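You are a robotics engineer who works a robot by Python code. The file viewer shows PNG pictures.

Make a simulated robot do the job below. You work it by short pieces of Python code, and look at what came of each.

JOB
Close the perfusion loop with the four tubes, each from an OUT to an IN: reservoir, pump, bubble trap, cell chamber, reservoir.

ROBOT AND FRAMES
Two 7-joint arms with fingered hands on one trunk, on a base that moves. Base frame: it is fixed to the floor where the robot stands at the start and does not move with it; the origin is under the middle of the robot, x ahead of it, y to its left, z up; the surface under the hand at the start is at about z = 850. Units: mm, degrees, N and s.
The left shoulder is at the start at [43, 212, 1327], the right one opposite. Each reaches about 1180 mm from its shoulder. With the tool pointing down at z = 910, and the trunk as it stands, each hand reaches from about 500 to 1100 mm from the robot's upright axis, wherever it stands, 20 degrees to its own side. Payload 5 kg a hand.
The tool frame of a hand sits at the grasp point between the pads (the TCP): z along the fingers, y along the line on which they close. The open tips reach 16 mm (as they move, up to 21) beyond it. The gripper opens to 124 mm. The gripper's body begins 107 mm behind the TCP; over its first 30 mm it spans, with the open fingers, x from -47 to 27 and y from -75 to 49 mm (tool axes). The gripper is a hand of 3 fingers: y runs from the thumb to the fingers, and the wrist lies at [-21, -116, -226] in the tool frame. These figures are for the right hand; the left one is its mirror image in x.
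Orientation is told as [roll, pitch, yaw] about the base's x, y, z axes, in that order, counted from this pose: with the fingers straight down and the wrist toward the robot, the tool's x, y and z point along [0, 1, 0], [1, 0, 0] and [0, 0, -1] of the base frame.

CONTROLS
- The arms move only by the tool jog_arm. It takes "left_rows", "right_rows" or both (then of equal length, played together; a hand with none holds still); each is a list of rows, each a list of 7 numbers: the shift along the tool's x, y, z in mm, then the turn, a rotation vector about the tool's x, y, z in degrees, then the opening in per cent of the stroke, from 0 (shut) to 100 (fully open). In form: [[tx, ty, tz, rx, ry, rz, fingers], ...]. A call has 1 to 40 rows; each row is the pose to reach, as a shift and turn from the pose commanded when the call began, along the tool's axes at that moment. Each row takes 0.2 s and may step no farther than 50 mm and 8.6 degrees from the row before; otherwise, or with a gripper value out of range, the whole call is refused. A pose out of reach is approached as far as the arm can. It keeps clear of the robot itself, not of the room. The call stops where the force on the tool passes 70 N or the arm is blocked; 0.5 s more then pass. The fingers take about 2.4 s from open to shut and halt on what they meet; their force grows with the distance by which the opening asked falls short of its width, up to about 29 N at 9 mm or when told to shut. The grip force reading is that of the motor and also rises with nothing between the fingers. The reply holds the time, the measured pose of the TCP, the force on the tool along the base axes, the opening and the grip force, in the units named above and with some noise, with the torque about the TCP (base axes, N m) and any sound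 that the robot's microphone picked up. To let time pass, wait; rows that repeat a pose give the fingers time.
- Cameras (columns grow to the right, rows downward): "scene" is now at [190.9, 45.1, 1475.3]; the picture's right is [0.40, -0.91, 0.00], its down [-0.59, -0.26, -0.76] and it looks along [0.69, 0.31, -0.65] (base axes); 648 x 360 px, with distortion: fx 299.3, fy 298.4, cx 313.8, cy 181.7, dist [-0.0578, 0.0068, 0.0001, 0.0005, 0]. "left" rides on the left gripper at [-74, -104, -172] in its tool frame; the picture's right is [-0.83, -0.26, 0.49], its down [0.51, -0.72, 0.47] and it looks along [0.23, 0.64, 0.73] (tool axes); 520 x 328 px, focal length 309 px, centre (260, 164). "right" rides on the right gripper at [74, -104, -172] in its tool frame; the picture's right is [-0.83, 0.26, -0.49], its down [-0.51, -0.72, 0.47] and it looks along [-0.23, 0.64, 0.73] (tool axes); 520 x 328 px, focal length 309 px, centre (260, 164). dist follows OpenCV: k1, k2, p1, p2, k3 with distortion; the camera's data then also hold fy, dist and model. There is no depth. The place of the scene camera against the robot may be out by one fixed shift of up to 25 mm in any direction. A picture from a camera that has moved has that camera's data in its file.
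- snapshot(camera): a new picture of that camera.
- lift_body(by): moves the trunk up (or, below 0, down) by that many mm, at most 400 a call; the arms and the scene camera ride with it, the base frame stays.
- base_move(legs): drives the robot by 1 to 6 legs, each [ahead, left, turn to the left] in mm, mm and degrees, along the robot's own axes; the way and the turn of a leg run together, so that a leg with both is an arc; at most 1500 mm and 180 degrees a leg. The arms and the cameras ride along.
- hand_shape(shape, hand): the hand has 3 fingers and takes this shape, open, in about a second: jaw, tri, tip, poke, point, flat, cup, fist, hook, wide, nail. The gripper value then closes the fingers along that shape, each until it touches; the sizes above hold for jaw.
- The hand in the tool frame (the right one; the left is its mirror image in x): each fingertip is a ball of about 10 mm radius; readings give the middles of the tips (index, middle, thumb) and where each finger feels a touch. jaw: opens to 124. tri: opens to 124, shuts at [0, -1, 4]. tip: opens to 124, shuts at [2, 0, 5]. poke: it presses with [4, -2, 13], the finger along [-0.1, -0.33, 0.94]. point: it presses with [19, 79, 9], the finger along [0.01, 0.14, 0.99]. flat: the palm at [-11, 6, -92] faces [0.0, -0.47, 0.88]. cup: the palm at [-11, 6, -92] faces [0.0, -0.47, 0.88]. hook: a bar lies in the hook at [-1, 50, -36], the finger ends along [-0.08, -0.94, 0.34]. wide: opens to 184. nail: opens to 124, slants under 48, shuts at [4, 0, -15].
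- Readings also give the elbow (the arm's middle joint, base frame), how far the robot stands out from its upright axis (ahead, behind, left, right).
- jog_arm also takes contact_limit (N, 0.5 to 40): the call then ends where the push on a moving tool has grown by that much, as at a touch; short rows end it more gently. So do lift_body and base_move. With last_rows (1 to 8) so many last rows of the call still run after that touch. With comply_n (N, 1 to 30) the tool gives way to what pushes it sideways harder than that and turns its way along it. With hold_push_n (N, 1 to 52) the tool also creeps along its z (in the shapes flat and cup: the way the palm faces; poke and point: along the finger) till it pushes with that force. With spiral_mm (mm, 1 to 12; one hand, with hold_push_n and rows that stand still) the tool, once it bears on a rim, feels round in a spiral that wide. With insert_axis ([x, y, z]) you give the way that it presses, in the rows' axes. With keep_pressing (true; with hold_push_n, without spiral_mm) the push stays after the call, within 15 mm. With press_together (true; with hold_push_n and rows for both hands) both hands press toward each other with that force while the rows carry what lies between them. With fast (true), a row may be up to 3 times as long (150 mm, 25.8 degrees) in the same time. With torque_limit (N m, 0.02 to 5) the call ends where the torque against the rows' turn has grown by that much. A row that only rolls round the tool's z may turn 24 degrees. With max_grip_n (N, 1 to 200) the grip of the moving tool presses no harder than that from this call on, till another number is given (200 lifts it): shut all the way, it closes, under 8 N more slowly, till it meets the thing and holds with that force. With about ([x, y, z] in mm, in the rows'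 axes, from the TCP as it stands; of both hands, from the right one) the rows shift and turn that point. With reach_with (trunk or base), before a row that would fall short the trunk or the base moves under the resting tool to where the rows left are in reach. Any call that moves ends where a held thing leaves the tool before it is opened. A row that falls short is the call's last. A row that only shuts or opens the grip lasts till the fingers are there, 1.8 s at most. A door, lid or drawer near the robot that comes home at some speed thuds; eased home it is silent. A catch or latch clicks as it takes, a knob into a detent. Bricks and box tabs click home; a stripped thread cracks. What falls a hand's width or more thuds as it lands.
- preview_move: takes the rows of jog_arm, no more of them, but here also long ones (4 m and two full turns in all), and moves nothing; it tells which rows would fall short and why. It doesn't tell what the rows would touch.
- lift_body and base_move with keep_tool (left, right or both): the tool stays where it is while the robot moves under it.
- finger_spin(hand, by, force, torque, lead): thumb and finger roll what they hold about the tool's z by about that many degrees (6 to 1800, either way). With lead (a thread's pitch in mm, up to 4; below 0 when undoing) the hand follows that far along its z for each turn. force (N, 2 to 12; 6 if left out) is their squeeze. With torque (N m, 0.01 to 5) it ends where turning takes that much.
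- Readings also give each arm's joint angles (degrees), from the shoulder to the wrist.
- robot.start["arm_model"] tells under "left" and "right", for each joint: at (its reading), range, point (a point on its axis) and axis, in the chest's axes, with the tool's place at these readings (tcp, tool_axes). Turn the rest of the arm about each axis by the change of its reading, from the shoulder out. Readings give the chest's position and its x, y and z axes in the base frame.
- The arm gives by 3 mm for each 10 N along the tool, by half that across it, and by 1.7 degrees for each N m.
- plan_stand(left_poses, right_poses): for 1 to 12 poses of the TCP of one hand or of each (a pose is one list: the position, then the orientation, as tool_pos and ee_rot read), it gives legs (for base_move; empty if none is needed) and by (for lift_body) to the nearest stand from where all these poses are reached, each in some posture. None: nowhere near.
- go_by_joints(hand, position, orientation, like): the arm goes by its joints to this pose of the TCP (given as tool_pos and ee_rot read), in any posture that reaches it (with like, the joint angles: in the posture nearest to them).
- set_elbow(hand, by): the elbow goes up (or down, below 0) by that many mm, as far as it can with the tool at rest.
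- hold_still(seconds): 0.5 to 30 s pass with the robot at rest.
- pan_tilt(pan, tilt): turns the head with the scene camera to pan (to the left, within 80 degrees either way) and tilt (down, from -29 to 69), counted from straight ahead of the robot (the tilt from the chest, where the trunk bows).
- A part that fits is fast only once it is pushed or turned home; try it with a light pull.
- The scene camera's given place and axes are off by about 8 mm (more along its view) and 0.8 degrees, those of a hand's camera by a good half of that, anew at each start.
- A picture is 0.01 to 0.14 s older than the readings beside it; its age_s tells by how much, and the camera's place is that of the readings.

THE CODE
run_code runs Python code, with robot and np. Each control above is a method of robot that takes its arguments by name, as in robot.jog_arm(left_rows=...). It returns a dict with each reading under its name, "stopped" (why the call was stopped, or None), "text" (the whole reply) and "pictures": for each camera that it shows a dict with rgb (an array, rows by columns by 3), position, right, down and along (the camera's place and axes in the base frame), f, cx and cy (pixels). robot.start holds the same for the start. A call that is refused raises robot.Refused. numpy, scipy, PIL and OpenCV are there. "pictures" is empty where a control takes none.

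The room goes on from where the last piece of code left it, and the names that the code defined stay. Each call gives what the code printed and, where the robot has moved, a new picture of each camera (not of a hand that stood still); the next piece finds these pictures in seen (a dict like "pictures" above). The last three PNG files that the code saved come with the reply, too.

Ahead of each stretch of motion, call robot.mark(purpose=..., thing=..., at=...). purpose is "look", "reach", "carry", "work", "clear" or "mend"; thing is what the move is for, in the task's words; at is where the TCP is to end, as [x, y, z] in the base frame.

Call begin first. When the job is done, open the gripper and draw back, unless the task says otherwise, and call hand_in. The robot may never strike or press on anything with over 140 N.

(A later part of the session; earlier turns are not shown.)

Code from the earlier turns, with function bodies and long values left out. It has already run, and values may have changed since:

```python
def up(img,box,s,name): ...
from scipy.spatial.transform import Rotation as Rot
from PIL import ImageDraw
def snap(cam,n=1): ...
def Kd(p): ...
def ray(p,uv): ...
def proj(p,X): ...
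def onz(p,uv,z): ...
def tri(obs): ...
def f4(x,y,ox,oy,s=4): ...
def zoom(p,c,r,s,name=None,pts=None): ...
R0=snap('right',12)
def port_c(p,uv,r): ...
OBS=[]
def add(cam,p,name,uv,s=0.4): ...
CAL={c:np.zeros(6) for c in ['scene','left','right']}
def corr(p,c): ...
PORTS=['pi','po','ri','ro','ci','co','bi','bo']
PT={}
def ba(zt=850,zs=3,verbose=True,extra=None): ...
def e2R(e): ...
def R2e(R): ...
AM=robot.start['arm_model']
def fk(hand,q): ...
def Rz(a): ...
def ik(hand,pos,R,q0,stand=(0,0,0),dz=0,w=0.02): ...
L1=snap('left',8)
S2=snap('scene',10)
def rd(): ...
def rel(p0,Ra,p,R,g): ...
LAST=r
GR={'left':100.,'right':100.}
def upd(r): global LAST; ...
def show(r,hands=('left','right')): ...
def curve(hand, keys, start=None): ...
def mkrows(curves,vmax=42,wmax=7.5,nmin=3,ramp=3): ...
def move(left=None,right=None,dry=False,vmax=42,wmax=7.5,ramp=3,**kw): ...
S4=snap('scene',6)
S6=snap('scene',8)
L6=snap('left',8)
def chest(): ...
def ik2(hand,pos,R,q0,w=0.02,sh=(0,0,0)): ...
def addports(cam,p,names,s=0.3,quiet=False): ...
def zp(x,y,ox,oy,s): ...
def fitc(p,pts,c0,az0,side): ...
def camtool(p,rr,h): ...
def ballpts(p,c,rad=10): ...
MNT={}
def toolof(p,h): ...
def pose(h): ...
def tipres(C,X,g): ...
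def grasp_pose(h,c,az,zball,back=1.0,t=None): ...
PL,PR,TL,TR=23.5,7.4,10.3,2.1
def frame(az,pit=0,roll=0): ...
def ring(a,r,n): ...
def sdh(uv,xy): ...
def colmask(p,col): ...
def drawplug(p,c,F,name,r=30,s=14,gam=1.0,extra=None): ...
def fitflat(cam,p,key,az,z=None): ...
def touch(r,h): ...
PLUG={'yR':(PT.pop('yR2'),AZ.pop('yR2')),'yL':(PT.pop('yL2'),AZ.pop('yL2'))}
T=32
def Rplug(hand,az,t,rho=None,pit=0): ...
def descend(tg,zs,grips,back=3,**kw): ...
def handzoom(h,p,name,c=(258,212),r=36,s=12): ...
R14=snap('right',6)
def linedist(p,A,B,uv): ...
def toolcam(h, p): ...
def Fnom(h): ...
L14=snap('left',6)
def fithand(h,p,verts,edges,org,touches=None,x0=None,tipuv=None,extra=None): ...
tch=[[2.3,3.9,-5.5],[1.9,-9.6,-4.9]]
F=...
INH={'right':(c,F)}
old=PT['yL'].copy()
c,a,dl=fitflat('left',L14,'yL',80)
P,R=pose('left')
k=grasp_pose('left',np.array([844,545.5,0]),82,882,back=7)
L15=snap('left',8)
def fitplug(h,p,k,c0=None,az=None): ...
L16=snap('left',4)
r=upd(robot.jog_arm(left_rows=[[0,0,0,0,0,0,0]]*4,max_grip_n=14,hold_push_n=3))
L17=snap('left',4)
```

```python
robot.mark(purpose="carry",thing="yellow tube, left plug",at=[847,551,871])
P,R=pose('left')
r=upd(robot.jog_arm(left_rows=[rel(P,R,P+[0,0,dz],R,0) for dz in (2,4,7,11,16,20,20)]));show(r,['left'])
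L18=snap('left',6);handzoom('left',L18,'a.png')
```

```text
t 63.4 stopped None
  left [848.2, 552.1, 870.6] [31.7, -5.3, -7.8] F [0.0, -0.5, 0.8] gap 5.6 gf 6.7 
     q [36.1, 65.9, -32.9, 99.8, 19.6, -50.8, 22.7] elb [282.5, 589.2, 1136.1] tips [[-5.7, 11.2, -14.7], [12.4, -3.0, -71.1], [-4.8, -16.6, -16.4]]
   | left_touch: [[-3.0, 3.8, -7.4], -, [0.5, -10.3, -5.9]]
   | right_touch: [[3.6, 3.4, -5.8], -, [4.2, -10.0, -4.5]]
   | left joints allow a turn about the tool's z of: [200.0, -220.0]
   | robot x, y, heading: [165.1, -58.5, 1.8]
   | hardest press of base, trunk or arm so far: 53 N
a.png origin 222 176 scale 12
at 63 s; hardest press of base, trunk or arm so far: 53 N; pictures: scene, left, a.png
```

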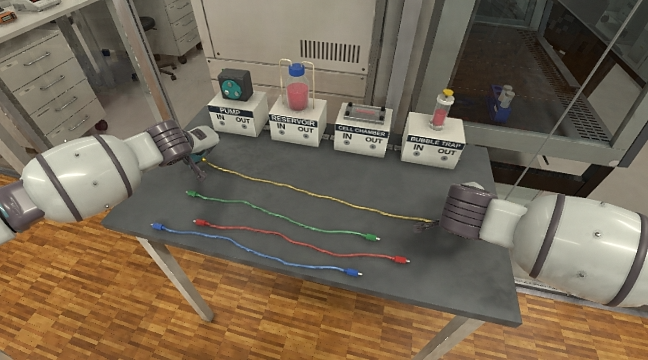

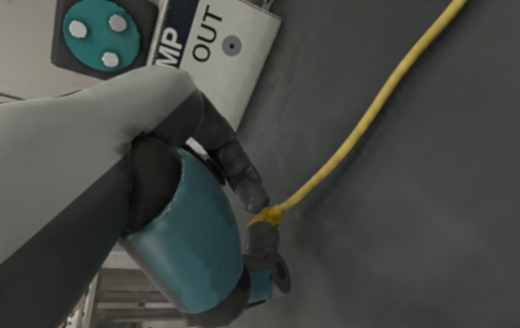

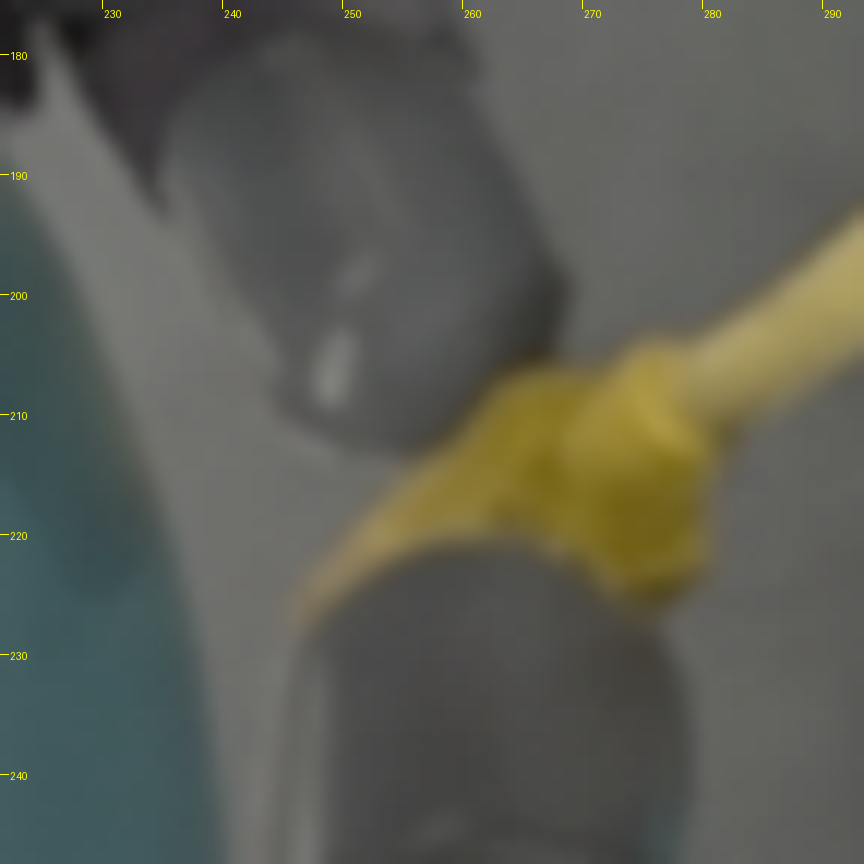

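```python
pp=np.array([PT[k] for k in PORTS]);v=np.linalg.svd(pp[:,:2]-pp[:,:2].mean(0))[2][1];v*=np.sign(v[0]);AZP=np.degrees(np.arctan2(v[1],v[0]));print(AZP,(pp[:,:2]-pp[:,:2].mean(0))@v)
N=np.r_[v,0];LAT=np.array([-v[1],v[0],0]);UP=np.array([0,0,1.])
INH['right']=(np.array([8.5,-0.5,-9.]),Fnom('right')@frame(0,6,42))
INH['left']=(np.array([-1.5,-2.5,-6.]),Fnom('left')@frame(0,4,0))
def tipof(h): c,F=INH[h];return c+F[:,0]*(PL/2+TL)
def portpose(h,port,gap,up=0,lat=0,Rbase=None):
    R=Rplug(h,AZP,T) if Rbase is None else Rbase
    d=R@INH[h][1][:,0];ax=np.cross(d,N);R=Rot.from_rotvec(ax/max(np.linalg.norm(ax),1e-9)*np.arcsin(np.linalg.norm(ax))).as_matrix()@R
    return PT[port]-gap*N+up*UP+lat*LAT-R@tipof(h),R
def camat(h,P,R,p):
    q=toolcam(h,p);q['position']=P+R@q['position']
    for k in ('right','down','along'): q[k]=R@q[k]
    return q
for gap,up,lat in [(30,0,0),(30,25,0),(30,40,0),(15,35,0),(50,30,0),(25,0,25),(25,10,25),(20,20,20)]:
    o=[]
    for h,port,p,sg in (('right','bi',R14,-1),('left','po',L18,1)):
        q=camat(h,*portpose(h,port,gap,up,lat*sg),p);o.append(proj(q,np.array([PT[port],PT['po' if h=='right' else 'bi']])).ravel())
    print(gap,up,lat,o)
```

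```text
6.241034948462088 [ 0.5 -0.1  0.1 -0.5 -0.3 -0.1  0.3  0.2]
30 0 0 [array([289. , 259.4, 325. ,   5.6]), array([223.6, 265.2, 194.7,   4.5])]
30 25 0 [array([261. , 262.9, 313.4,  12. ]), array([252.6, 267.9, 206.5,  10.6])]
30 40 0 [array([245.5, 264.8, 306.7,  15.8]), array([268.6, 269.5, 213.4,  14.2])]
15 35 0 [array([240. , 254.5, 305.6,   7.6]), array([273.2, 259.6, 214.2,   5.9])]
50 30 0 [array([268.7, 275.7, 315.4,  22.3]), array([245.9, 280.1, 204.8,  21. ])]
25 0 25 [array([290.1, 227.3, 324.6,  -0.9]), array([223.1, 232.6, 195.1,  -2.2])]
25 10 25 [array([279.2, 229.3, 320. ,   1.7]), array([234.4, 234.3, 199.8,   0.2])]
20 20 20 [array([264.4, 233. , 314.3,   2.7]), array([249.1, 238. , 205.6,   1.2])]
at 63 s; hardest press of base, trunk or arm so far: 53 N; pictures: none, as the robot has not moved
```

```python
def slerp(Ra,Rb,f): return Ra@Rot.from_rotvec(Rot.from_matrix(Ra.T@Rb).as_rotvec()*f).as_matrix()
def carry_keys(h,port,gap,up,lift=45):
    P,R=pose(h);Pe,Re=portpose(h,port,gap,up)
    return [(P+(Pe-P)*[.08,.12,0]+[0,0,lift],slerp(R,Re,.15),0),(P+(Pe-P)*[.65,.85,0]+[0,0,Pe[2]-P[2]+3],slerp(R,Re,.85),0),(Pe,Re,0)]
ks={'left':carry_keys('left','po',30,62),'right':carry_keys('right','bi',30,62)}
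move(**ks,dry=True,vmax=30,wmax=6.5)
robot.mark(purpose="carry",thing="yellow tube to pump OUT and bubble trap IN",at=[float(a) for a in ks['right'][-1][0]])
r=move(**ks,vmax=30,wmax=6.5,max_grip_n=25)
```

```text
17 rows every row is in reach
left fingertips at the last pose, as now bent (base frame): [[955.0, 467.0, 956.0], [942.0, 484.0, 1014.0], [953.0, 495.0, 956.0]]
right fingertips at the last pose, as now bent (base frame): [[1020.0, -54.0, 957.0], [1014.0, -73.0, 1016.0], [1026.0, -80.0, 959.0]]
t 65.0 stopped stopped in row 7 (left hand): the held thing left the tool; the commanded pose is now the measured one
  left [867.4, 536.0, 915.1] [31.2, -4.8, -26.8] F [0.6, 0.4, -0.4] gap 0.1 gf 24.8 
     q [42.2, 72.0, -38.0, 99.0, 40.9, -36.9, -0.7] elb [279.2, 607.5, 1185.1] tips [[-6.8, 3.7, -15.7], [11.9, -2.9, -70.9], [-3.1, -11.2, -16.8]]
  right [904.7, -198.0, 912.6] [-31.4, -4.1, 29.3] F [0.0, -0.4, 0.6] gap 0.1 gf 25.2 
     q [89.4, 45.1, -95.8, 110.9, 19.1, -69.6, 47.1] elb [564.9, -565.6, 1212.0] tips [[6.9, 4.8, -16.1], [-12.6, -3.3, -71.1], [2.5, -9.2, -18.3]]
   | left joints allow a turn about the tool's z of: [180.0, -260.0]
   | right joints allow a turn about the tool's z of: [70.0, -220.0]
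   | robot x, y, heading: [165.1, -58.5, 1.8]
   | hardest press of base, trunk or arm so far: 53 N
   | stopped in row 7 (left hand): the held thing left the tool; the commanded pose is now the measured one
at 65 s; hardest press of base, trunk or arm so far: 53 N; pictures: scene, right, left
```

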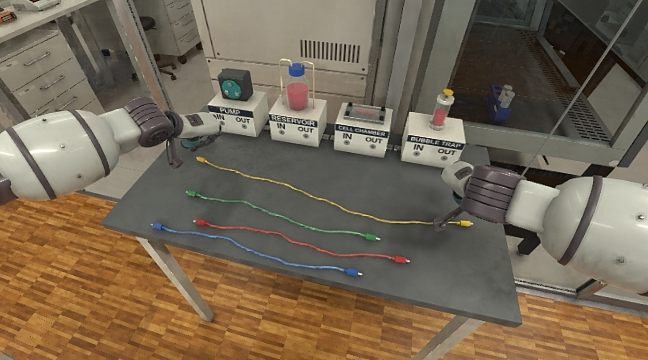

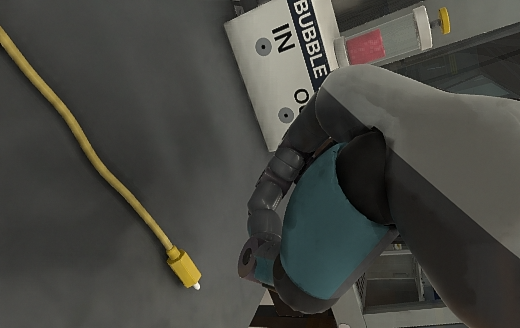

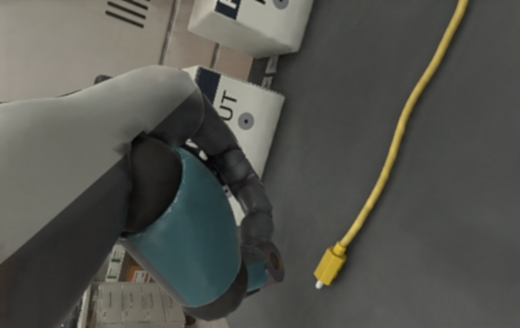

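```python
GR.update(left=0,right=0)
R20=snap('right',8);L20=snap('left',8);S20=snap('scene',8)
p=corr(S2,CAL['scene']);P,R=toolof(L1,'left')
uv=proj(p,np.array([P+R@np.array(t) for t in [[-1.1,68,4.5],[12.9,-3.8,-56.7],[1.2,-71.9,2.1]]]));print(uv)
q=dict(S2);q['rgb']=(255*(S2['rgb']/255.)**0.7).astype(np.uint8)
im=zoom(q,(520,125),(65,70),8,None,pts=uv);d=ImageDraw.Draw(im);x0,y0=455,55
for z in (-20,-40,-60,-80):
    U=proj(p,np.array([P+R@np.array([14,y,z]) for y in (-20,0,20,40,60)]));pts=[((u-x0+.5)*8,(v-y0+.5)*8) for u,v in U];d.line(pts,fill=(0,255,0));d.text(pts[0],str(z),fill=(0,255,0))
    for X,Y in pts: d.ellipse([X-2,Y-2,X+2,Y+2],fill=(0,255,0))
im.save('a.png')
def onface(p,uv):
    o,v=ray(p,uv);return o+v*((PT['bi']-o)@N)/(v@N)
pc=corr(R0,CAL['right']);print([onface(pc,uv) for uv in [(62.5,39),(147,83.5),(61,78),(137,114.5)]])
```

```text
[[548.7 162.6]
 [515.3 121.4]
 [467.  172.4]]
None origin 455 55 scale 8
[array([1046.9,  187.1,  953. ]), array([1063.9,   31.4,  954.2]), array([1046.9,  186.9,  850.3]), array([1064.1,   29.9,  853.9])]
at 65 s; hardest press of base, trunk or arm so far: 53 N; pictures: a.png
```

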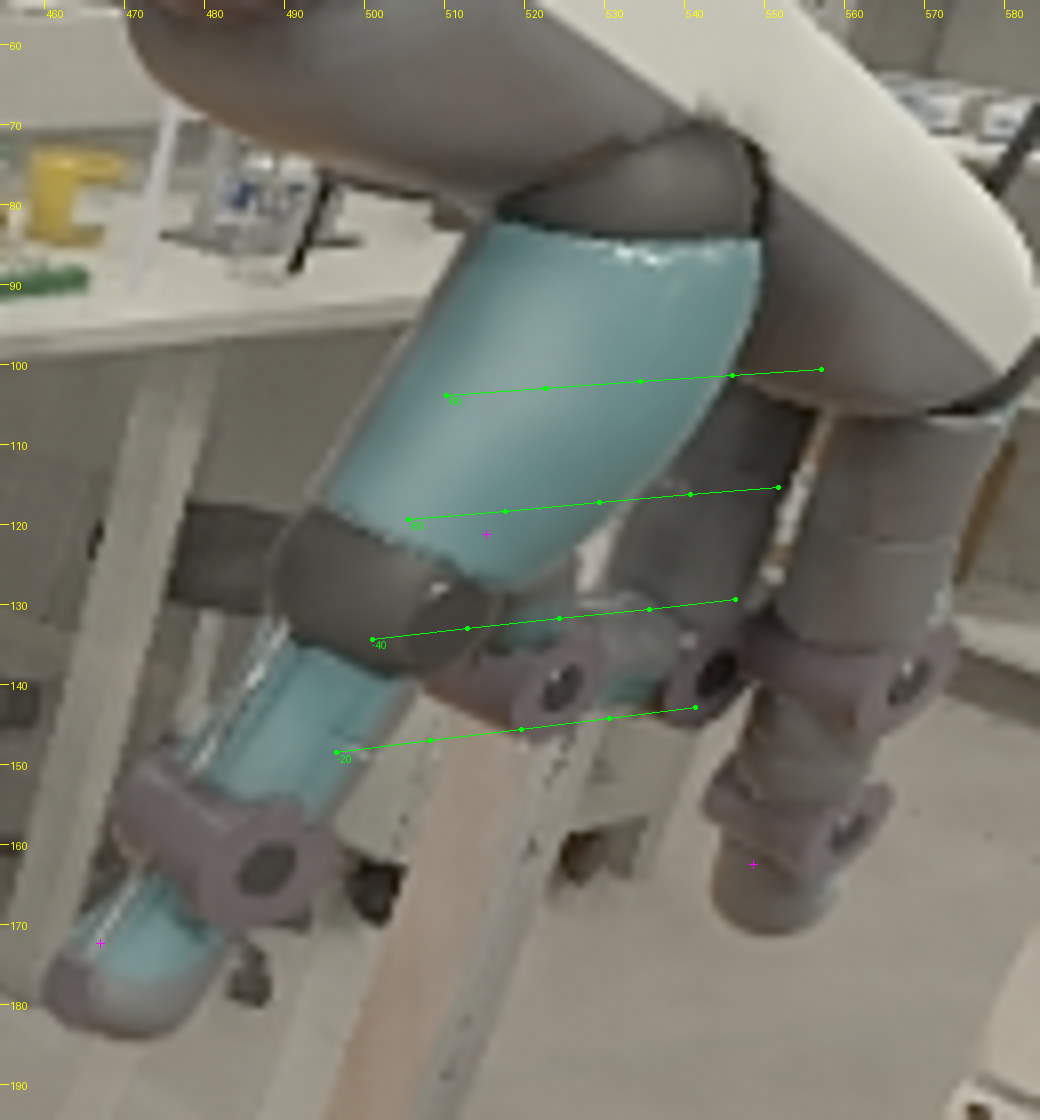

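```python
fitplug('right',R20,'yR',onz(corr(R20,CAL['right']),(184,268),855.7),-84)
fitplug('left',L20,'yL',onz(corr(L20,CAL['left']),(329,266),855.7),84)
handzoom('right',R20,'a.png',c=(265,220),r=50,s=9)
addports('right',R20,['bi','bo']);addports('left',L20,['po'])
```

```text
yR [ 887.2 -213.9  855.7] -73.4 0.69
yL [855.  554.  855.7] 82.3 0.61
a.png origin 215 170 scale 9
right bi [262.5  49.1] [263.   46.4] 8.4
right bo [284.8 116.9] [285.6 114.9] 8.3
left po [245.9 121.3] [245.6 120.7] 9.1
at 65 s; hardest press of base, trunk or arm so far: 53 N; pictures: right_o.png, left_o.png, a.png
```

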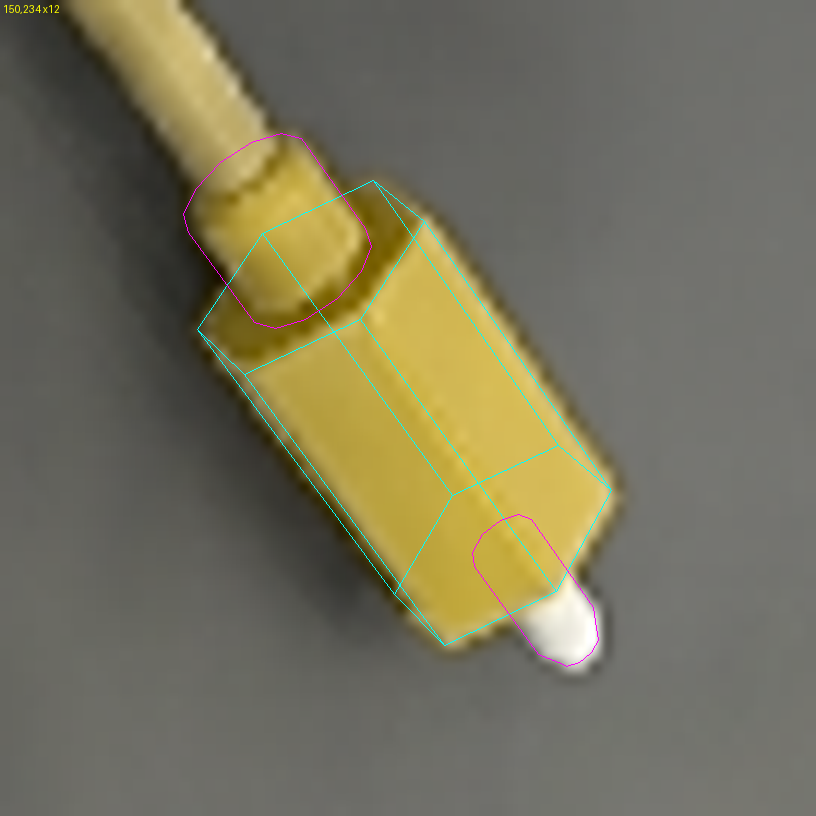

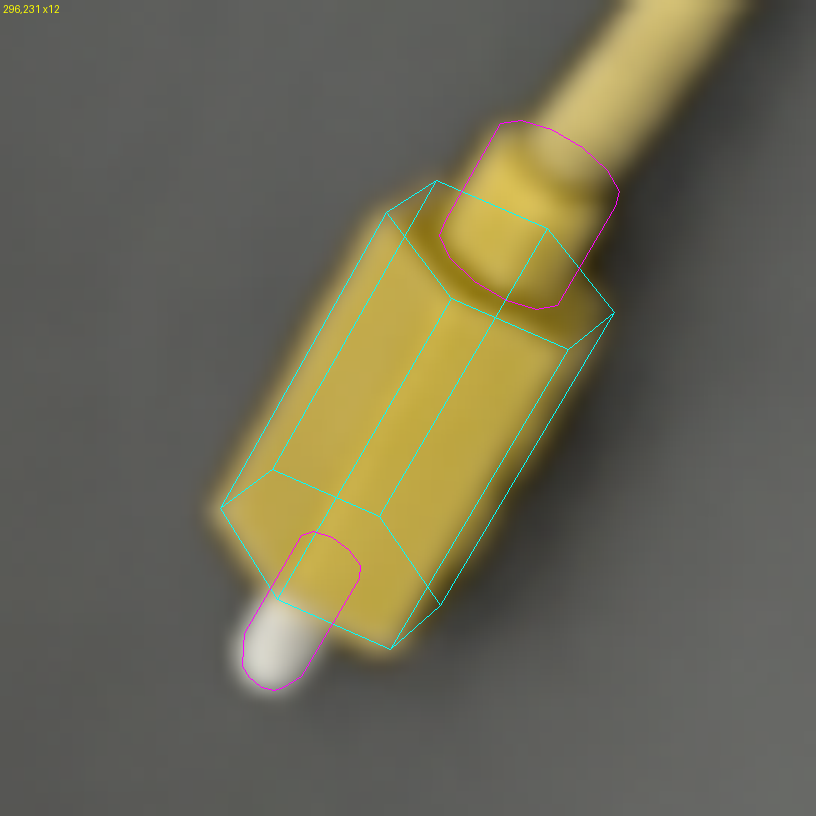

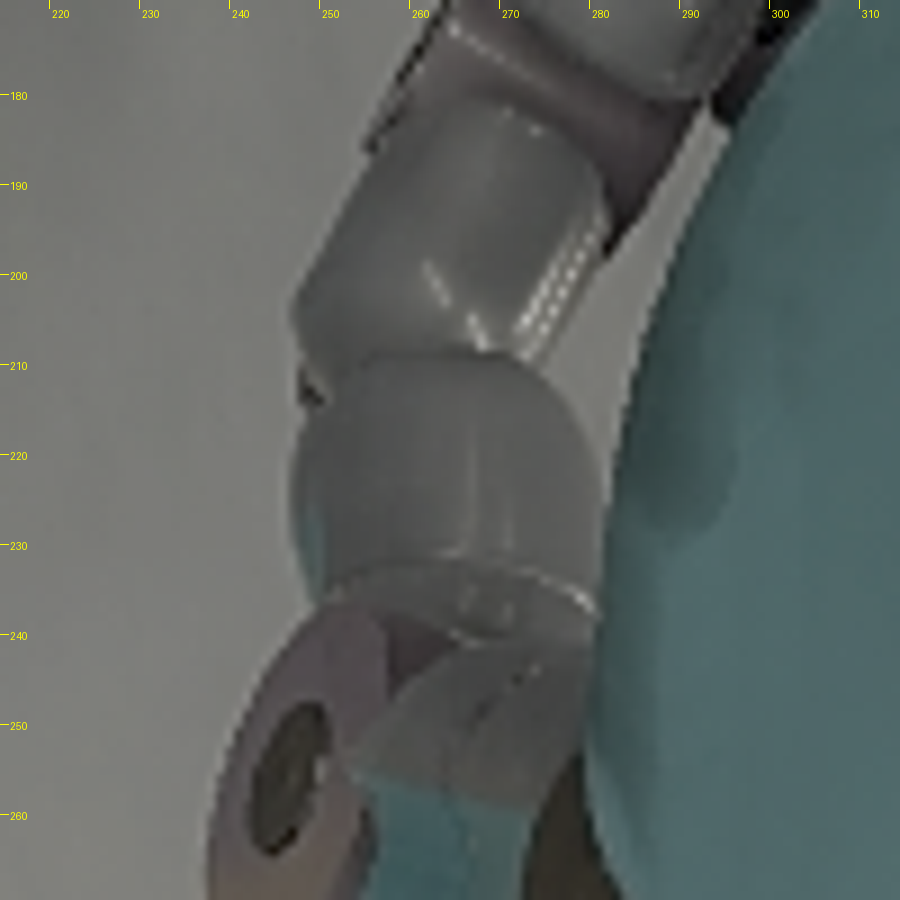

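```python
for o in OBS[-3:]: OBS[OBS.index(o) if False else -3]=o if False else OBS[-3]
last3=OBS[-3:];del OBS[-3:]
for cam,p,n,uv,s_ in last3: add(cam,p,n,uv,1.5)
def Rp(hand,az,t,rho=0,pit=0):
    # plug tip toward the index side of the hand; rho>0 lowers the thumb
    sg=1 if hand=='right' else -1
    F=frame(az,pit,-rho*sg);d=F[:,0];Z=F[:,2];c,s_=np.cos(np.radians(t)),np.sin(np.radians(t))
    x=(c*d+s_*Z)*sg;z=s_*d-c*Z
    return np.array([x,np.cross(z,x),z]).T
rng=np.random.default_rng(0)
def branches(hand,pos,R,sh=(0,0,0),n=14):
    rg=np.array(AM[hand]['range']);out=[]
    for i in range(n):
        q0=np.r_[70,45,-60,90,rng.uniform(-150,150),rng.choice([-70,70]),rng.uniform(-150,150)]
        q,e,m,el=ik2(hand,pos,R,q0,sh=np.array(sh))
        if e<1 and not any(np.abs(q-o[0]).max()<25 for o in out): out.append((q,m,el))
    return out
PLUG.update({k:(PT[k].copy(),a) for k,a in dict(gL=92,gR=-84,rL=100,rR=-80,bL=100,bR=-84).items()})
for hand,items in (('left',['yL','gL','pi','po','ri','ci','yR','gR','bi','co']),('right',['yR','gR','bi','bo','co','ro','yL','gL','ci','ri'])):
    for k in items:
        pos,az=(PT[k]-16*N,AZP) if k in PORTS else PLUG[k]
        print(hand,k,[(np.round(q).astype(int).tolist(),round(m)) for q,m,el in branches(hand,pos-[0,0,8],Rp(hand,az,10))])
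```

```text
left yL [([95, -3, 104, 49, 54, 86, -46], 20), ([99, 42, -114, 49, -85, 100, 0], 15), ([89, -3, 90, 49, -112, -92, 130], 20)]
left gL [([97, -16, 107, 80, -121, -80, 128], 7), ([100, 57, -112, 80, 97, -99, -154], 16), ([101, 56, -114, 80, -81, 98, 26], 17), ([106, -12, 121, 80, 46, 72, -46], 11)]
left pi [([69, -2, 44, 61, 119, 73, -118], 21), ([86, 48, -81, 61, 42, -83, 118], 32), ([98, 47, -105, 61, -124, 76, -55], 39)]
left po [([89, 44, -86, 66, 45, -87, 126], 28), ([60, 2, 21, 66, -46, -86, 73], 25), ([99, 44, -107, 66, -123, 80, -49], 35), ([64, -4, 33, 66, 123, 80, -112], 19)]
left ri [([93, 36, -94, 68, 50, -92, 135], 23), ([101, 35, -110, 68, -120, 86, -40], 29), ([60, -7, 19, 68, 127, 90, -103], 16), ([59, -2, 11, 68, -45, -94, 81], 21)]
left ci [([97, 17, -102, 61, 59, -96, 146], 19), ([61, -13, 1, 61, 131, 100, -85], 10), ([102, 16, -113, 61, -112, 91, -32], 24), ([62, -8, -8, 61, -40, -104, 99], 11)]
left yR [([100, 8, -113, 89, -139, 69, -61], 25), ([79, 11, -87, 89, 25, -81, 100], 34), ([40, -13, -32, 89, 160, 83, -130], 4)]
left gR [([66, 42, -78, 120, 20, -75, 86], 24), ([87, 42, -103, 120, -156, 69, -77], 8)]
left bi [([96, -11, -107, 29, -114, 94, -39], 12), ([77, -22, -10, 29, 140, 100, -62], 1), ([92, -10, -94, 29, 52, -97, 139], 13)]
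left co [([101, 7, -113, 53, -110, 92, -32], 23), ([97, 9, -103, 53, 61, -96, 146], 19), ([66, -9, -19, 53, -30, -107, 109], 8), ([65, -16, -5, 53, 134, 102, -77], 7)]
right yR [([100, 19, -114, 63, 106, -101, -150], 14), ([102, 18, -118, 63, -71, 99, 30], 16)]
right gR [([100, 8, -112, 72, -63, 93, 59], 22), ([97, 9, -108, 72, 114, -95, -119], 20)]
right bi [([100, 3, -111, 50, -114, 90, -38], 25), ([95, 4, -99, 50, 54, -95, 139], 20), ([66, -17, -11, 50, 139, 99, -79], 6)]
right bo [([66, -4, -23, 56, -24, -103, 102], 12), ([101, 11, -112, 56, -115, 88, -39], 27), ([95, 12, -98, 56, 53, -94, 138], 21), ([64, -14, -5, 56, 135, 97, -86], 9)]
right co [([95, -14, -107, 30, -117, 92, -42], 9), ([91, -13, -92, 30, 47, -96, 136], 10), ([75, -23, -21, 30, 149, 99, -64], 0)]
right ro []
right yL []
right gL []
right ci []
right ri []
at 65 s; hardest press of base, trunk or arm so far: 53 N; pictures: none, as the robot has not moved
```

```python
def ik3(hand,pos,R,q0,st):
    # st: shift of the base (dx,dy,dheading) from now
    b=np.r_[LAST['robot x, y, heading'][:2],0];Q=Rz(-st[2])
    q,e,m,el=ik2(hand,b+Q@(np.array(pos)-b-[st[0],st[1],0]),Q@R,q0);return q,e,m,b+Q.T@(el-b)+[st[0],st[1],0]
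T=12
for st in [(0,0,0),(70,0,0),(70,70,0),(110,60,0),(90,90,4),(120,110,4)]:
    o=[]
    for hand,items in (('left',['yL','gL','rL','bL','pi','po','ri','ci']),('right',['yR','gR','rR','bR','ro','co','bi','bo'])):
        for k in items:
            pos,az=(PT[k]-16*N,AZP) if k in PORTS else PLUG[k]
            q,e,m,el=ik3(hand,pos-[0,0,12],Rp(hand,az,T),[100,30,-110,65,-115,85,-40] if k in PORTS else [100,35,-114,70,-75,98,30],st)
            o.append(f"{k}:{m:.0f}/{q[3]:.0f}"+('X' if e>1 else ''))
    print(st,' '.join(o))
zoom(S6,(270,95),(70,45),9,'a.png');zoom(S6,(420,120),(60,45),9,'b.png');zoom(L6,(285,85),(75,60),8,'c.png')
```

```text
(0, 0, 0) yL:15/50 gL:17/80 rL:19/95 bL:17/96 pi:38/63 po:36/67 ri:30/70 ci:25/62 yR:16/62 gR:22/71 rR:23/85 bR:27/87 ro:0/30X co:11/33 bi:26/52 bo:28/58
(70, 0, 0) yL:16/68 gL:17/92 rL:20/105 bL:18/105 pi:35/78 po:32/82 ri:27/84 ci:23/78 yR:19/78 gR:25/84 rR:26/96 bR:29/97 ro:0/36X co:18/57 bi:24/69 bo:25/74
(70, 70, 0) yL:17/74 gL:18/96 rL:22/109 bL:19/111 pi:32/83 po:29/85 ri:25/85 ci:22/75 yR:19/80 gR:25/90 rR:25/101 bR:29/103 ro:0/31X co:22/66 bi:25/75 bo:26/78
(110, 60, 0) yL:17/81 gL:18/102 rL:21/114 bL:19/115 pi:31/89 po:28/92 ri:24/92 ci:22/83 yR:20/88 gR:27/95 rR:26/106 bR:30/108 ro:2/42 co:21/73 bi:24/82 bo:25/85
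(90, 90, 4) yL:17/76 gL:19/98 rL:22/110 bL:20/113 pi:31/85 po:28/87 ri:25/86 ci:22/74 yR:19/87 gR:26/97 rR:25/107 bR:30/110 ro:10/49 co:22/76 bi:24/84 bo:25/86
(120, 110, 4) yL:17/83 gL:19/103 rL:23/115 bL:20/117 pi:29/91 po:26/93 ri:23/91 ci:21/79 yR:19/93 gR:27/102 rR:26/112 bR:29/115 ro:14/60 co:22/83 bi:23/90 bo:24/92
a.png origin 200 50 scale 9
b.png origin 360 75 scale 9
c.png origin 210 25 scale 8
at 65 s; hardest press of base, trunk or arm so far: 53 N; pictures: a.png, b.png, c.png
```

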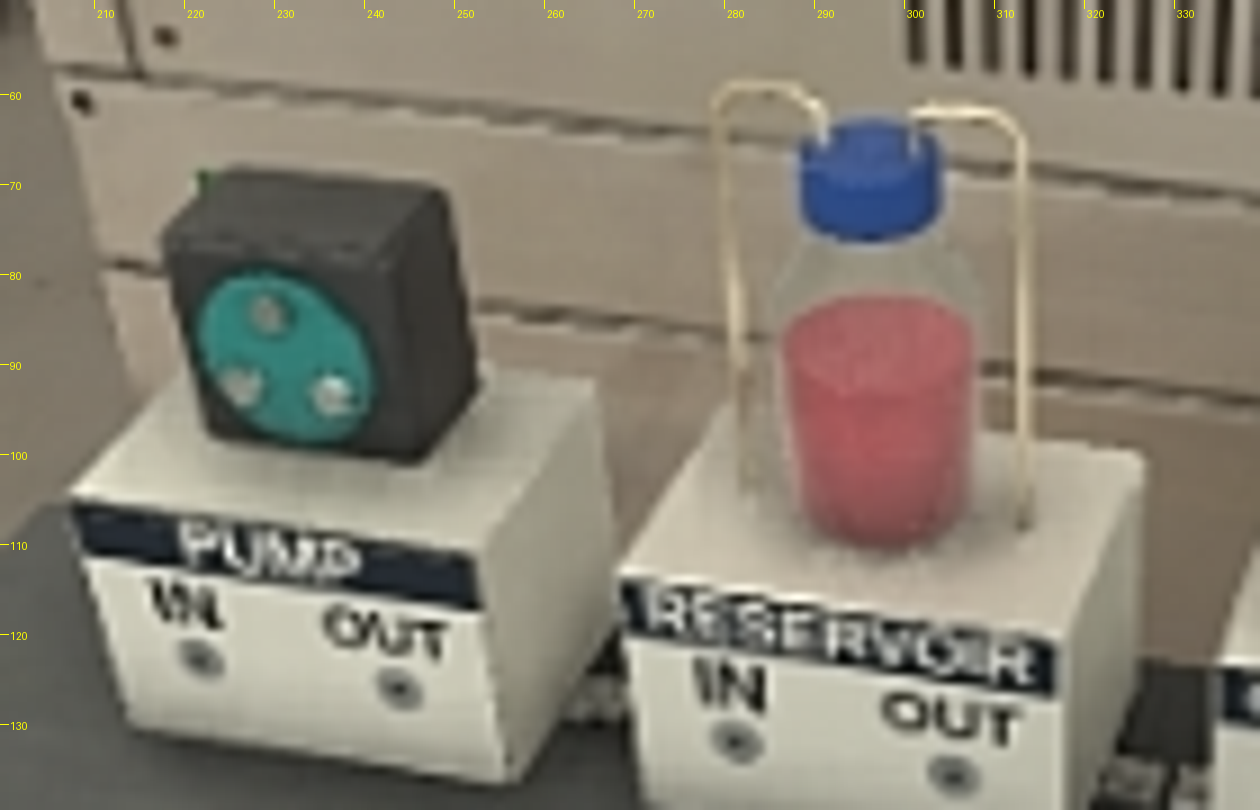

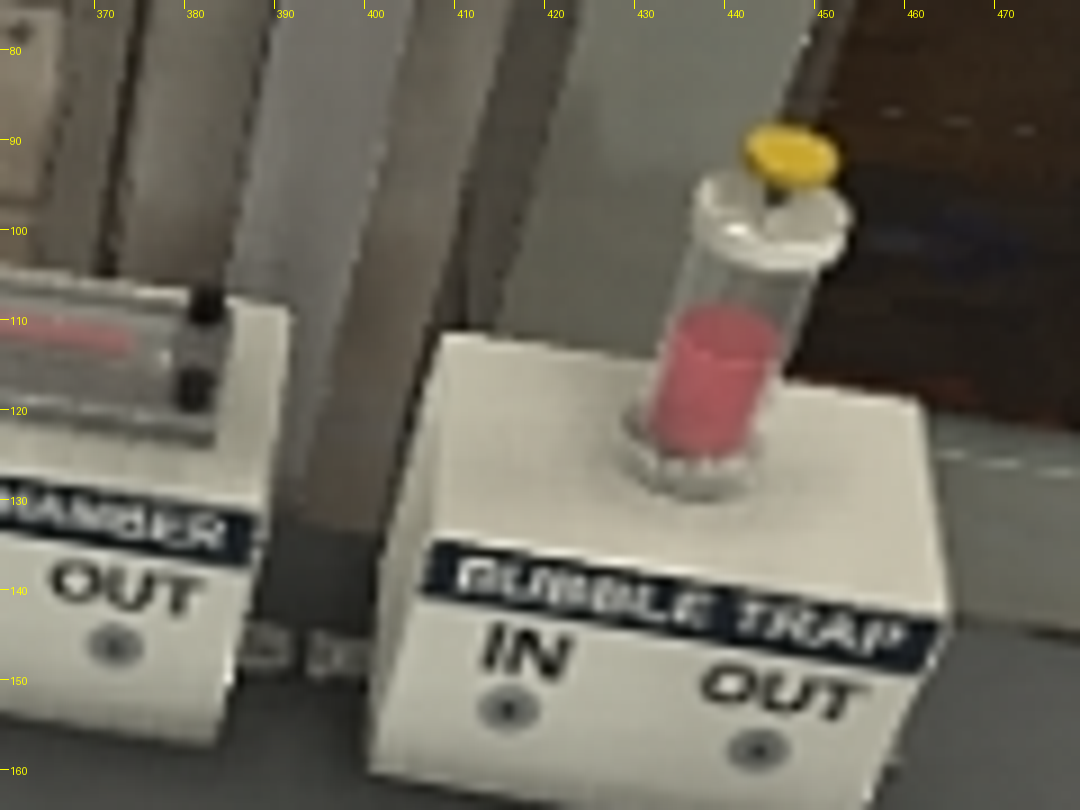

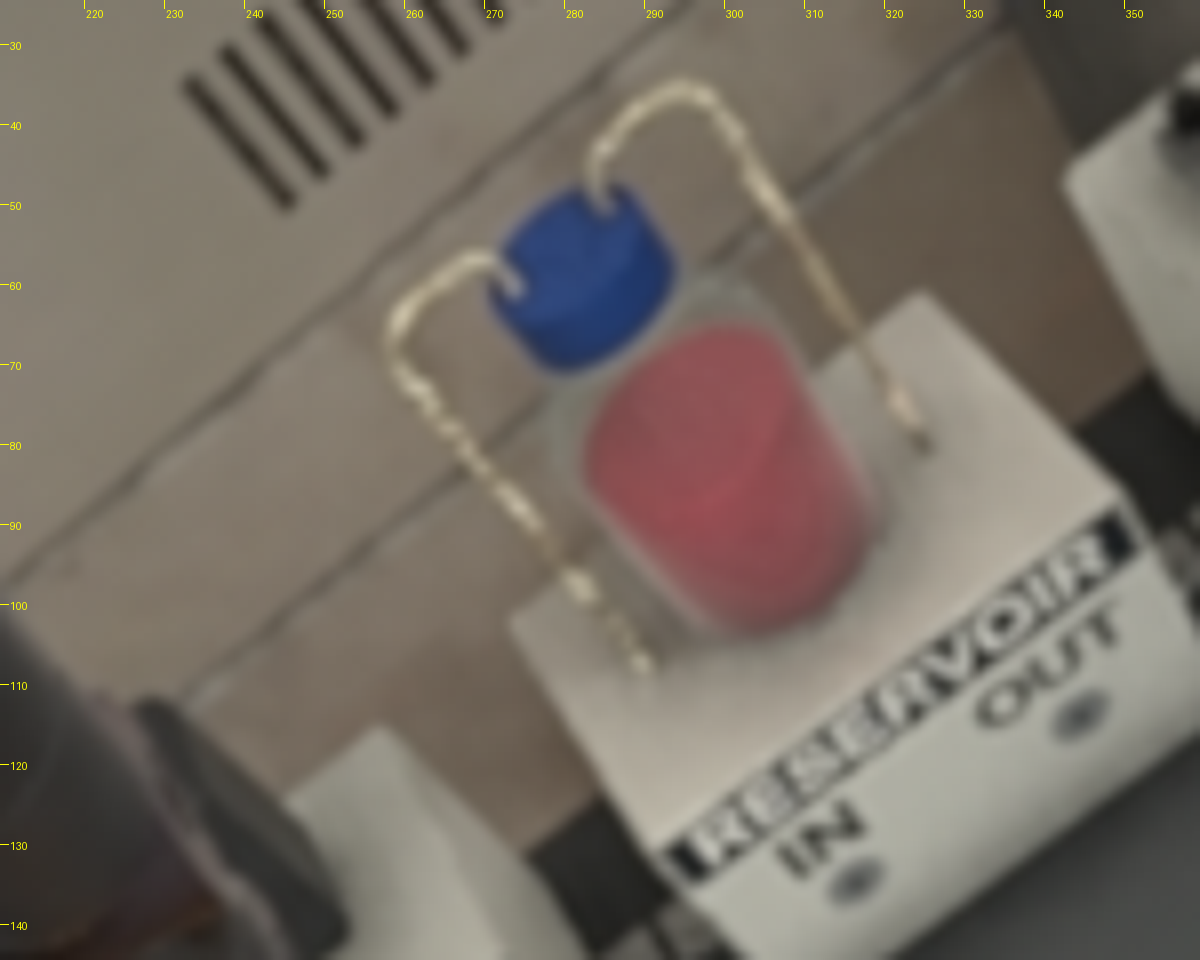

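```python
pc=corr(S6,CAL['scene'])
def boxc(X,b): m=(PT[b+'i']+PT[b+'o'])/2;return np.array([(X-m)@N,(X-m)@LAT,X[2]])
def ondepth(p,uv,dep):
    o,v=ray(p,uv);return o+v*((PT['ri']+dep*N-o)@N)/(v@N)
for nm,b,uv in [('pump FL','p',(222.5,98)),('pump FR','p',(245.5,101)),('tubeL','r',(283,104.5)),('tubeR','r',(313,108.5)),('bottle front','r',(297,112)),('trap front','b',(436,130))]: print(nm,boxc(onz(pc,uv,954),b))
print('pump top',boxc(ondepth(pc,(242.5,79),36),'p'),'tube top',boxc(ondepth(pc,(308,62),62),'r'),'trap top',boxc(ondepth(pc,(447.5,91.5),62),'b'))
# camera housing from the side picture
p=corr(S4,CAL['scene']);P,R=toolof(L6,'left');print(proj(p,P+R@MNT['left'][0]),np.linalg.norm(P+R@MNT['left'][0]-p['position'])/299)
for h,k in (('left','yL'),('right','yR')):
    print(h,LAST[h+'_joint angles'])
    pos=PLUG[k][0]+[0,0,110]
    qg,e,m,el=ik3(h,pos,Rp(h,PLUG[k][1],T),[100,35,-114,70,-75,98,30],(120,110,4));print(qg,e,m,el)
    q0=np.array(LAST[h+'_joint angles']);c,A=chest()
    for s_ in np.linspace(0,1,11):
        a,b,pts=fk(h,q0+(qg-q0)*s_);f=lambda a:c+A@a;print(round(s_,1),'tcp',f(a),'cam',f(a+b@MNT[h][0]),'wrist',f(pts[5]),'elb',f(pts[3]))
```

```text
pump FL [ 48.4  45.5 954. ]
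pump FR [ 48.7 -36.6 954. ]
tubeL [ 57.8  48.2 954. ]
tubeR [ 58.5 -50.1 954. ]
bottle front [ 27.7  -7.2 954. ]
trap front [ 39.4  -0.8 954. ]
pump top [  35.9  -47.2 1038.9] tube top [  62.3  -35.3 1101.2] trap top [  61.8   -0.7 1065.7]
[[554.3  75.4]] 1.138262464792381
left [42.2, 72.0, -38.0, 99.0, 40.9, -36.9, -0.7]
[ 117.4   49.7 -123.2   90.   -77.8  103.    26.7] 0.002731676060792357 12.032226649826214 [ 598.6  647.1 1366.8]
0.0 tcp [868.1 534.4 914.3] cam [ 698.9  449.3 1014.4] wrist [ 705.8  506.4 1108.1] elb [ 282.1  609.1 1187. ]
0.1 tcp [931.2 480.1 948. ] cam [ 730.4  427.4 1000.6] wrist [ 725.6  478.8 1097.7] elb [ 308.2  601.7 1181.2]
0.2 tcp [971.6 404.1 983.8] cam [757.7 401.8 993.4] wrist [ 745.9  449.6 1091.7] elb [ 336.4  593.5 1180.4]
0.3 tcp [ 983.9  315.9 1010.8] cam [779.3 375.6 990.4] wrist [ 765.8  420.1 1090. ] elb [ 365.7  584.8 1185. ]
0.4 tcp [ 967.6  230.2 1020.3] cam [795.  353.4 989.9] wrist [ 784.8  391.8 1092.4] elb [ 395.1  575.6 1195.3]
0.5 tcp [ 928.3  164.2 1008.1] cam [806.6 339.8 991.9] wrist [ 802.5  365.9 1098.6] elb [ 423.6  565.9 1211.3]
0.6 tcp [877.1 133.4 977.7] cam [816.8 337.9 998.5] wrist [ 818.6  343.7 1108.3] elb [ 450.3  555.9 1232.9]
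0.7 tcp [827.2 147.3 940.8] cam [ 828.6  348.7 1013.6] wrist [ 833.2  326.5 1121.2] elb [ 474.   545.7 1259.8]
0.8 tcp [790.2 205.6 915. ] cam [ 843.5  369.6 1042. ] wrist [ 846.4  315.2 1137.5] elb [ 494.   535.2 1291.4]
0.9 tcp [771.4 297.5 918.7] cam [ 860.9  395.  1087.1] wrist [ 858.1  310.6 1157.5] elb [ 509.3  524.5 1327.4]
1.0 tcp [768.6 403.  965.7] cam [ 877.9  417.7 1149.3] wrist [ 868.3  313.1 1181.7] elb [ 519.3  513.8 1366.8]
right [89.4, 45.1, -95.8, 110.9, 19.1, -69.6, 47.1]
[ 116.9   45.5 -121.5   99.6  -71.3  100.1   42.6] 0.0022321675946428516 14.905707699980582 [ 733.2 -433.4 1369.2]
0.0 tcp [ 905.4 -198.2  912.1] cam [ 733.4 -119.5 1012.8] wrist [ 743.4 -175.4 1106.9] elb [ 567.1 -567.7 1213.1]
0.1 tcp [ 943.2 -142.5  945.9] cam [ 743.2 -121.7 1019.5] wrist [ 753.8 -181.6 1111.1] elb [ 571.5 -567.9 1228.3]
0.2 tcp [953.5 -88.  978.9] cam [ 748.4 -130.  1024.2] wrist [ 764.2 -188.6 1115.8] elb [ 575.1 -568.3 1243.7]
0.3 tcp [ 937.8  -42.4 1001.3] cam [ 751.9 -145.7 1026.5] wrist [ 774.8 -196.4 1121.3] elb [ 578.1 -568.7 1259.2]
0.4 tcp [ 902.5  -14.1 1007.2] cam [ 756.2 -169.2 1027.7] wrist [ 785.3 -205.1 1127.5] elb [ 580.3 -569.2 1274.9]
0.5 tcp [857.1 -10.4 995.7] cam [ 763.9 -200.1 1030.3] wrist [ 795.8 -214.6 1134.4] elb [ 581.8 -569.7 1290.6]
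0.6 tcp [811.8 -35.8 972.1] cam [ 776.1 -236.8 1037.1] wrist [ 806.2 -224.9 1142.2] elb [ 582.5 -570.3 1306.3]
0.7 tcp [775.1 -90.8 946.1] cam [ 793.  -276.5 1051.3] wrist [ 816.4 -236.  1150.8] elb [ 582.6 -571.  1322.1]
0.8 tcp [ 752.2 -170.7  929.5] cam [ 813.5 -315.7 1074.7] wrist [ 826.4 -247.9 1160.2] elb [ 581.9 -571.8 1337.9]
0.9 tcp [ 744.  -266.4  933.6] cam [ 835.5 -350.8 1107.8] wrist [ 836.2 -260.5 1170.5] elb [ 580.4 -572.6 1353.6]
1.0 tcp [ 747.2 -365.2  965.7] cam [ 856.6 -378.4 1149.3] wrist [ 845.5 -273.9 1181.8] elb [ 578.3 -573.5 1369.2]
at 65 s; hardest press of base, trunk or arm so far: 53 N; pictures: none, as the robot has not moved
```

```python
ST=(120,110,4)
def prestand(pos,R,st=ST):
    b=np.r_[LAST['robot x, y, heading'][:2],0];Q=Rz(-st[2]);return b+Q@(np.array(pos)-b-[st[0],st[1],0]),Q@R
robot.mark(purpose="mend",thing="yellow tube, both plugs",at=[750,-260,1040])
ks={}
for h,pos,dy in (('left',[750,450,1040],-35),('right',[750,-260,1040],35)):
    P,R=pose(h);ks[h]=[(np.array(pos,float),Rz(dy)@R,21)]
r=move(**ks,max_grip_n=200)
if not r['stopped']:
  for h,k in (('left','yL'),('right','yR')):
    pos,R=prestand(PLUG[k][0]+[0,0,170],Rp(h,PLUG[k][1],T))
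    qg,e,m,el=ik2(h,pos,R,[105,40,-114,85,-75,98,30]);print(pos,qg,m)
    robot.mark(purpose="reach",thing="yellow tube, %s plug"%h,at=[float(a) for a in pos])
    try: r=upd(robot.go_by_joints(hand=h,position=[float(a) for a in pos],orientation=[float(a) for a in R2e(R)],like=[float(a) for a in qg]));show(r,[h])
    except robot.Refused as e: print('refused',e);break
    if r['stopped']: break
```

```text
t 67.2 stopped None
  left [750.2, 448.1, 1038.6] [31.1, -4.6, -61.9] F [-0.2, 0.6, 0.5] gap 25.2 gf 0.1 
     q [42.7, 95.9, -42.3, 116.1, 103.9, -23.4, -62.1] elb [197.5, 637.3, 1361.1] tips [[-3.2, 23.0, -14.1], [11.8, -3.6, -57.1], [-3.3, -23.1, -16.5]]
  right [748.8, -259.3, 1039.5] [-31.3, -4.2, 63.9] F [-0.1, -0.1, -0.7] gap 25.2 gf 0.0 
     q [102.6, 74.7, -100.3, 136.4, 39.7, -42.3, 11.1] elb [385.7, -712.6, 1314.7] tips [[3.8, 23.5, -14.4], [-12.6, -5.6, -57.7], [2.9, -22.5, -17.2]]
   | left joints allow a turn about the tool's z of: [160.0, -10.0]
   | right joints allow a turn about the tool's z of: [90.0, -230.0]
   | robot x, y, heading: [165.1, -58.5, 1.8]
   | hardest press of base, trunk or arm so far: 53 N
[ 768.7  403.  1025.7] [ 123.9   49.8 -125.9   91.5  -74.3  105.5   26.3] 9.484329069134347
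t 72.7 stopped None
  left [768.6, 403.6, 1026.6] [-11.7, -0.1, 168.4] F [0.7, 0.7, 0.5] gap 25.2 gf 0.1 
     q [122.3, 50.8, -122.6, 91.6, -75.4, 107.4, 26.7] elb [506.4, 522.0, 1392.2] tips [[-3.2, 23.0, -14.1], [11.8, -3.6, -57.1], [-3.1, -23.8, -15.4]]
   | robot x, y, heading: [165.1, -58.6, 1.8]
   | hardest press of base, trunk or arm so far: 53 N
[ 747.2 -365.2 1025.7] [ 123.8   45.8 -123.5  101.4  -67.   102.5   42.4] 12.541997314746425
t 77.3 stopped None
  right [747.0, -366.0, 1026.4] [12.1, 0.0, -167.3] F [-0.4, -0.1, -0.1] gap 25.4 gf 0.1 
     q [126.3, 44.9, -126.5, 101.5, -65.7, 101.1, 41.6] elb [569.4, -567.6, 1417.1] tips [[3.8, 23.5, -14.4], [-12.6, -5.6, -57.7], [2.5, -23.8, -17.3]]
   | robot x, y, heading: [165.0, -58.5, 1.8]
   | hardest press of base, trunk or arm so far: 53 N
at 77 s; hardest press of base, trunk or arm so far: 53 N; pictures: scene, right, left
```

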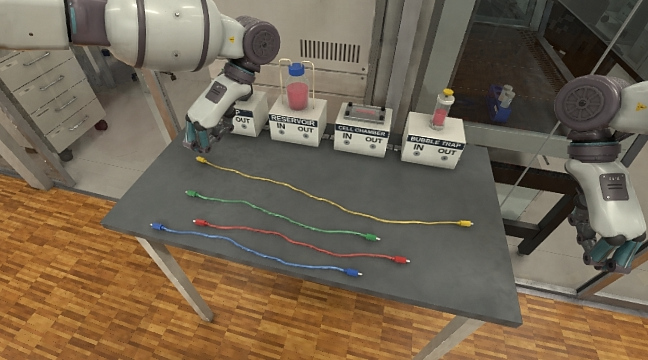

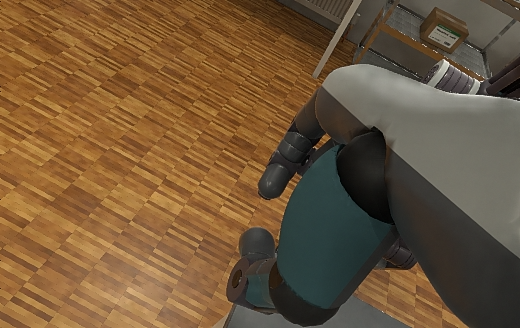

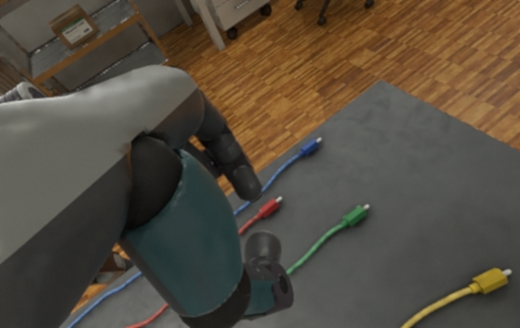

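```python
L21=snap('left',6)
robot.mark(purpose="reach",thing="yellow tube, both plugs",at=[887,-214,1026])
r=upd(robot.base_move(legs=[[126,103,4]]));show(r)
r=upd(robot.pan_tilt(pan=7,tilt=53))
```

```text
t 79.5 stopped None
  left [852.7, 555.5, 1025.6] [-11.9, 0.0, 172.4] F [-0.5, -0.1, -0.7] gap 25.2 gf 0.2 
     q [122.8, 50.9, -122.5, 91.9, -75.6, 107.6, 27.1] elb [582.2, 655.9, 1392.8] tips [[-3.2, 23.0, -14.1], [11.8, -3.6, -57.1], [-3.1, -23.8, -15.4]]
  right [886.6, -211.9, 1025.4] [12.0, -0.1, -163.3] F [-0.1, -0.4, -0.1] gap 25.4 gf 0.1 
     q [126.3, 44.9, -126.5, 101.5, -65.7, 101.0, 41.6] elb [723.2, -429.9, 1419.7] tips [[3.8, 23.5, -14.4], [-12.6, -5.6, -57.7], [2.5, -23.8, -17.3]]
   | robot x, y, heading: [282.9, 55.7, 5.7]
   | hardest press of base, trunk or arm so far: 53 N
at 81 s; hardest press of base, trunk or arm so far: 53 N; pictures: scene, right, left
```

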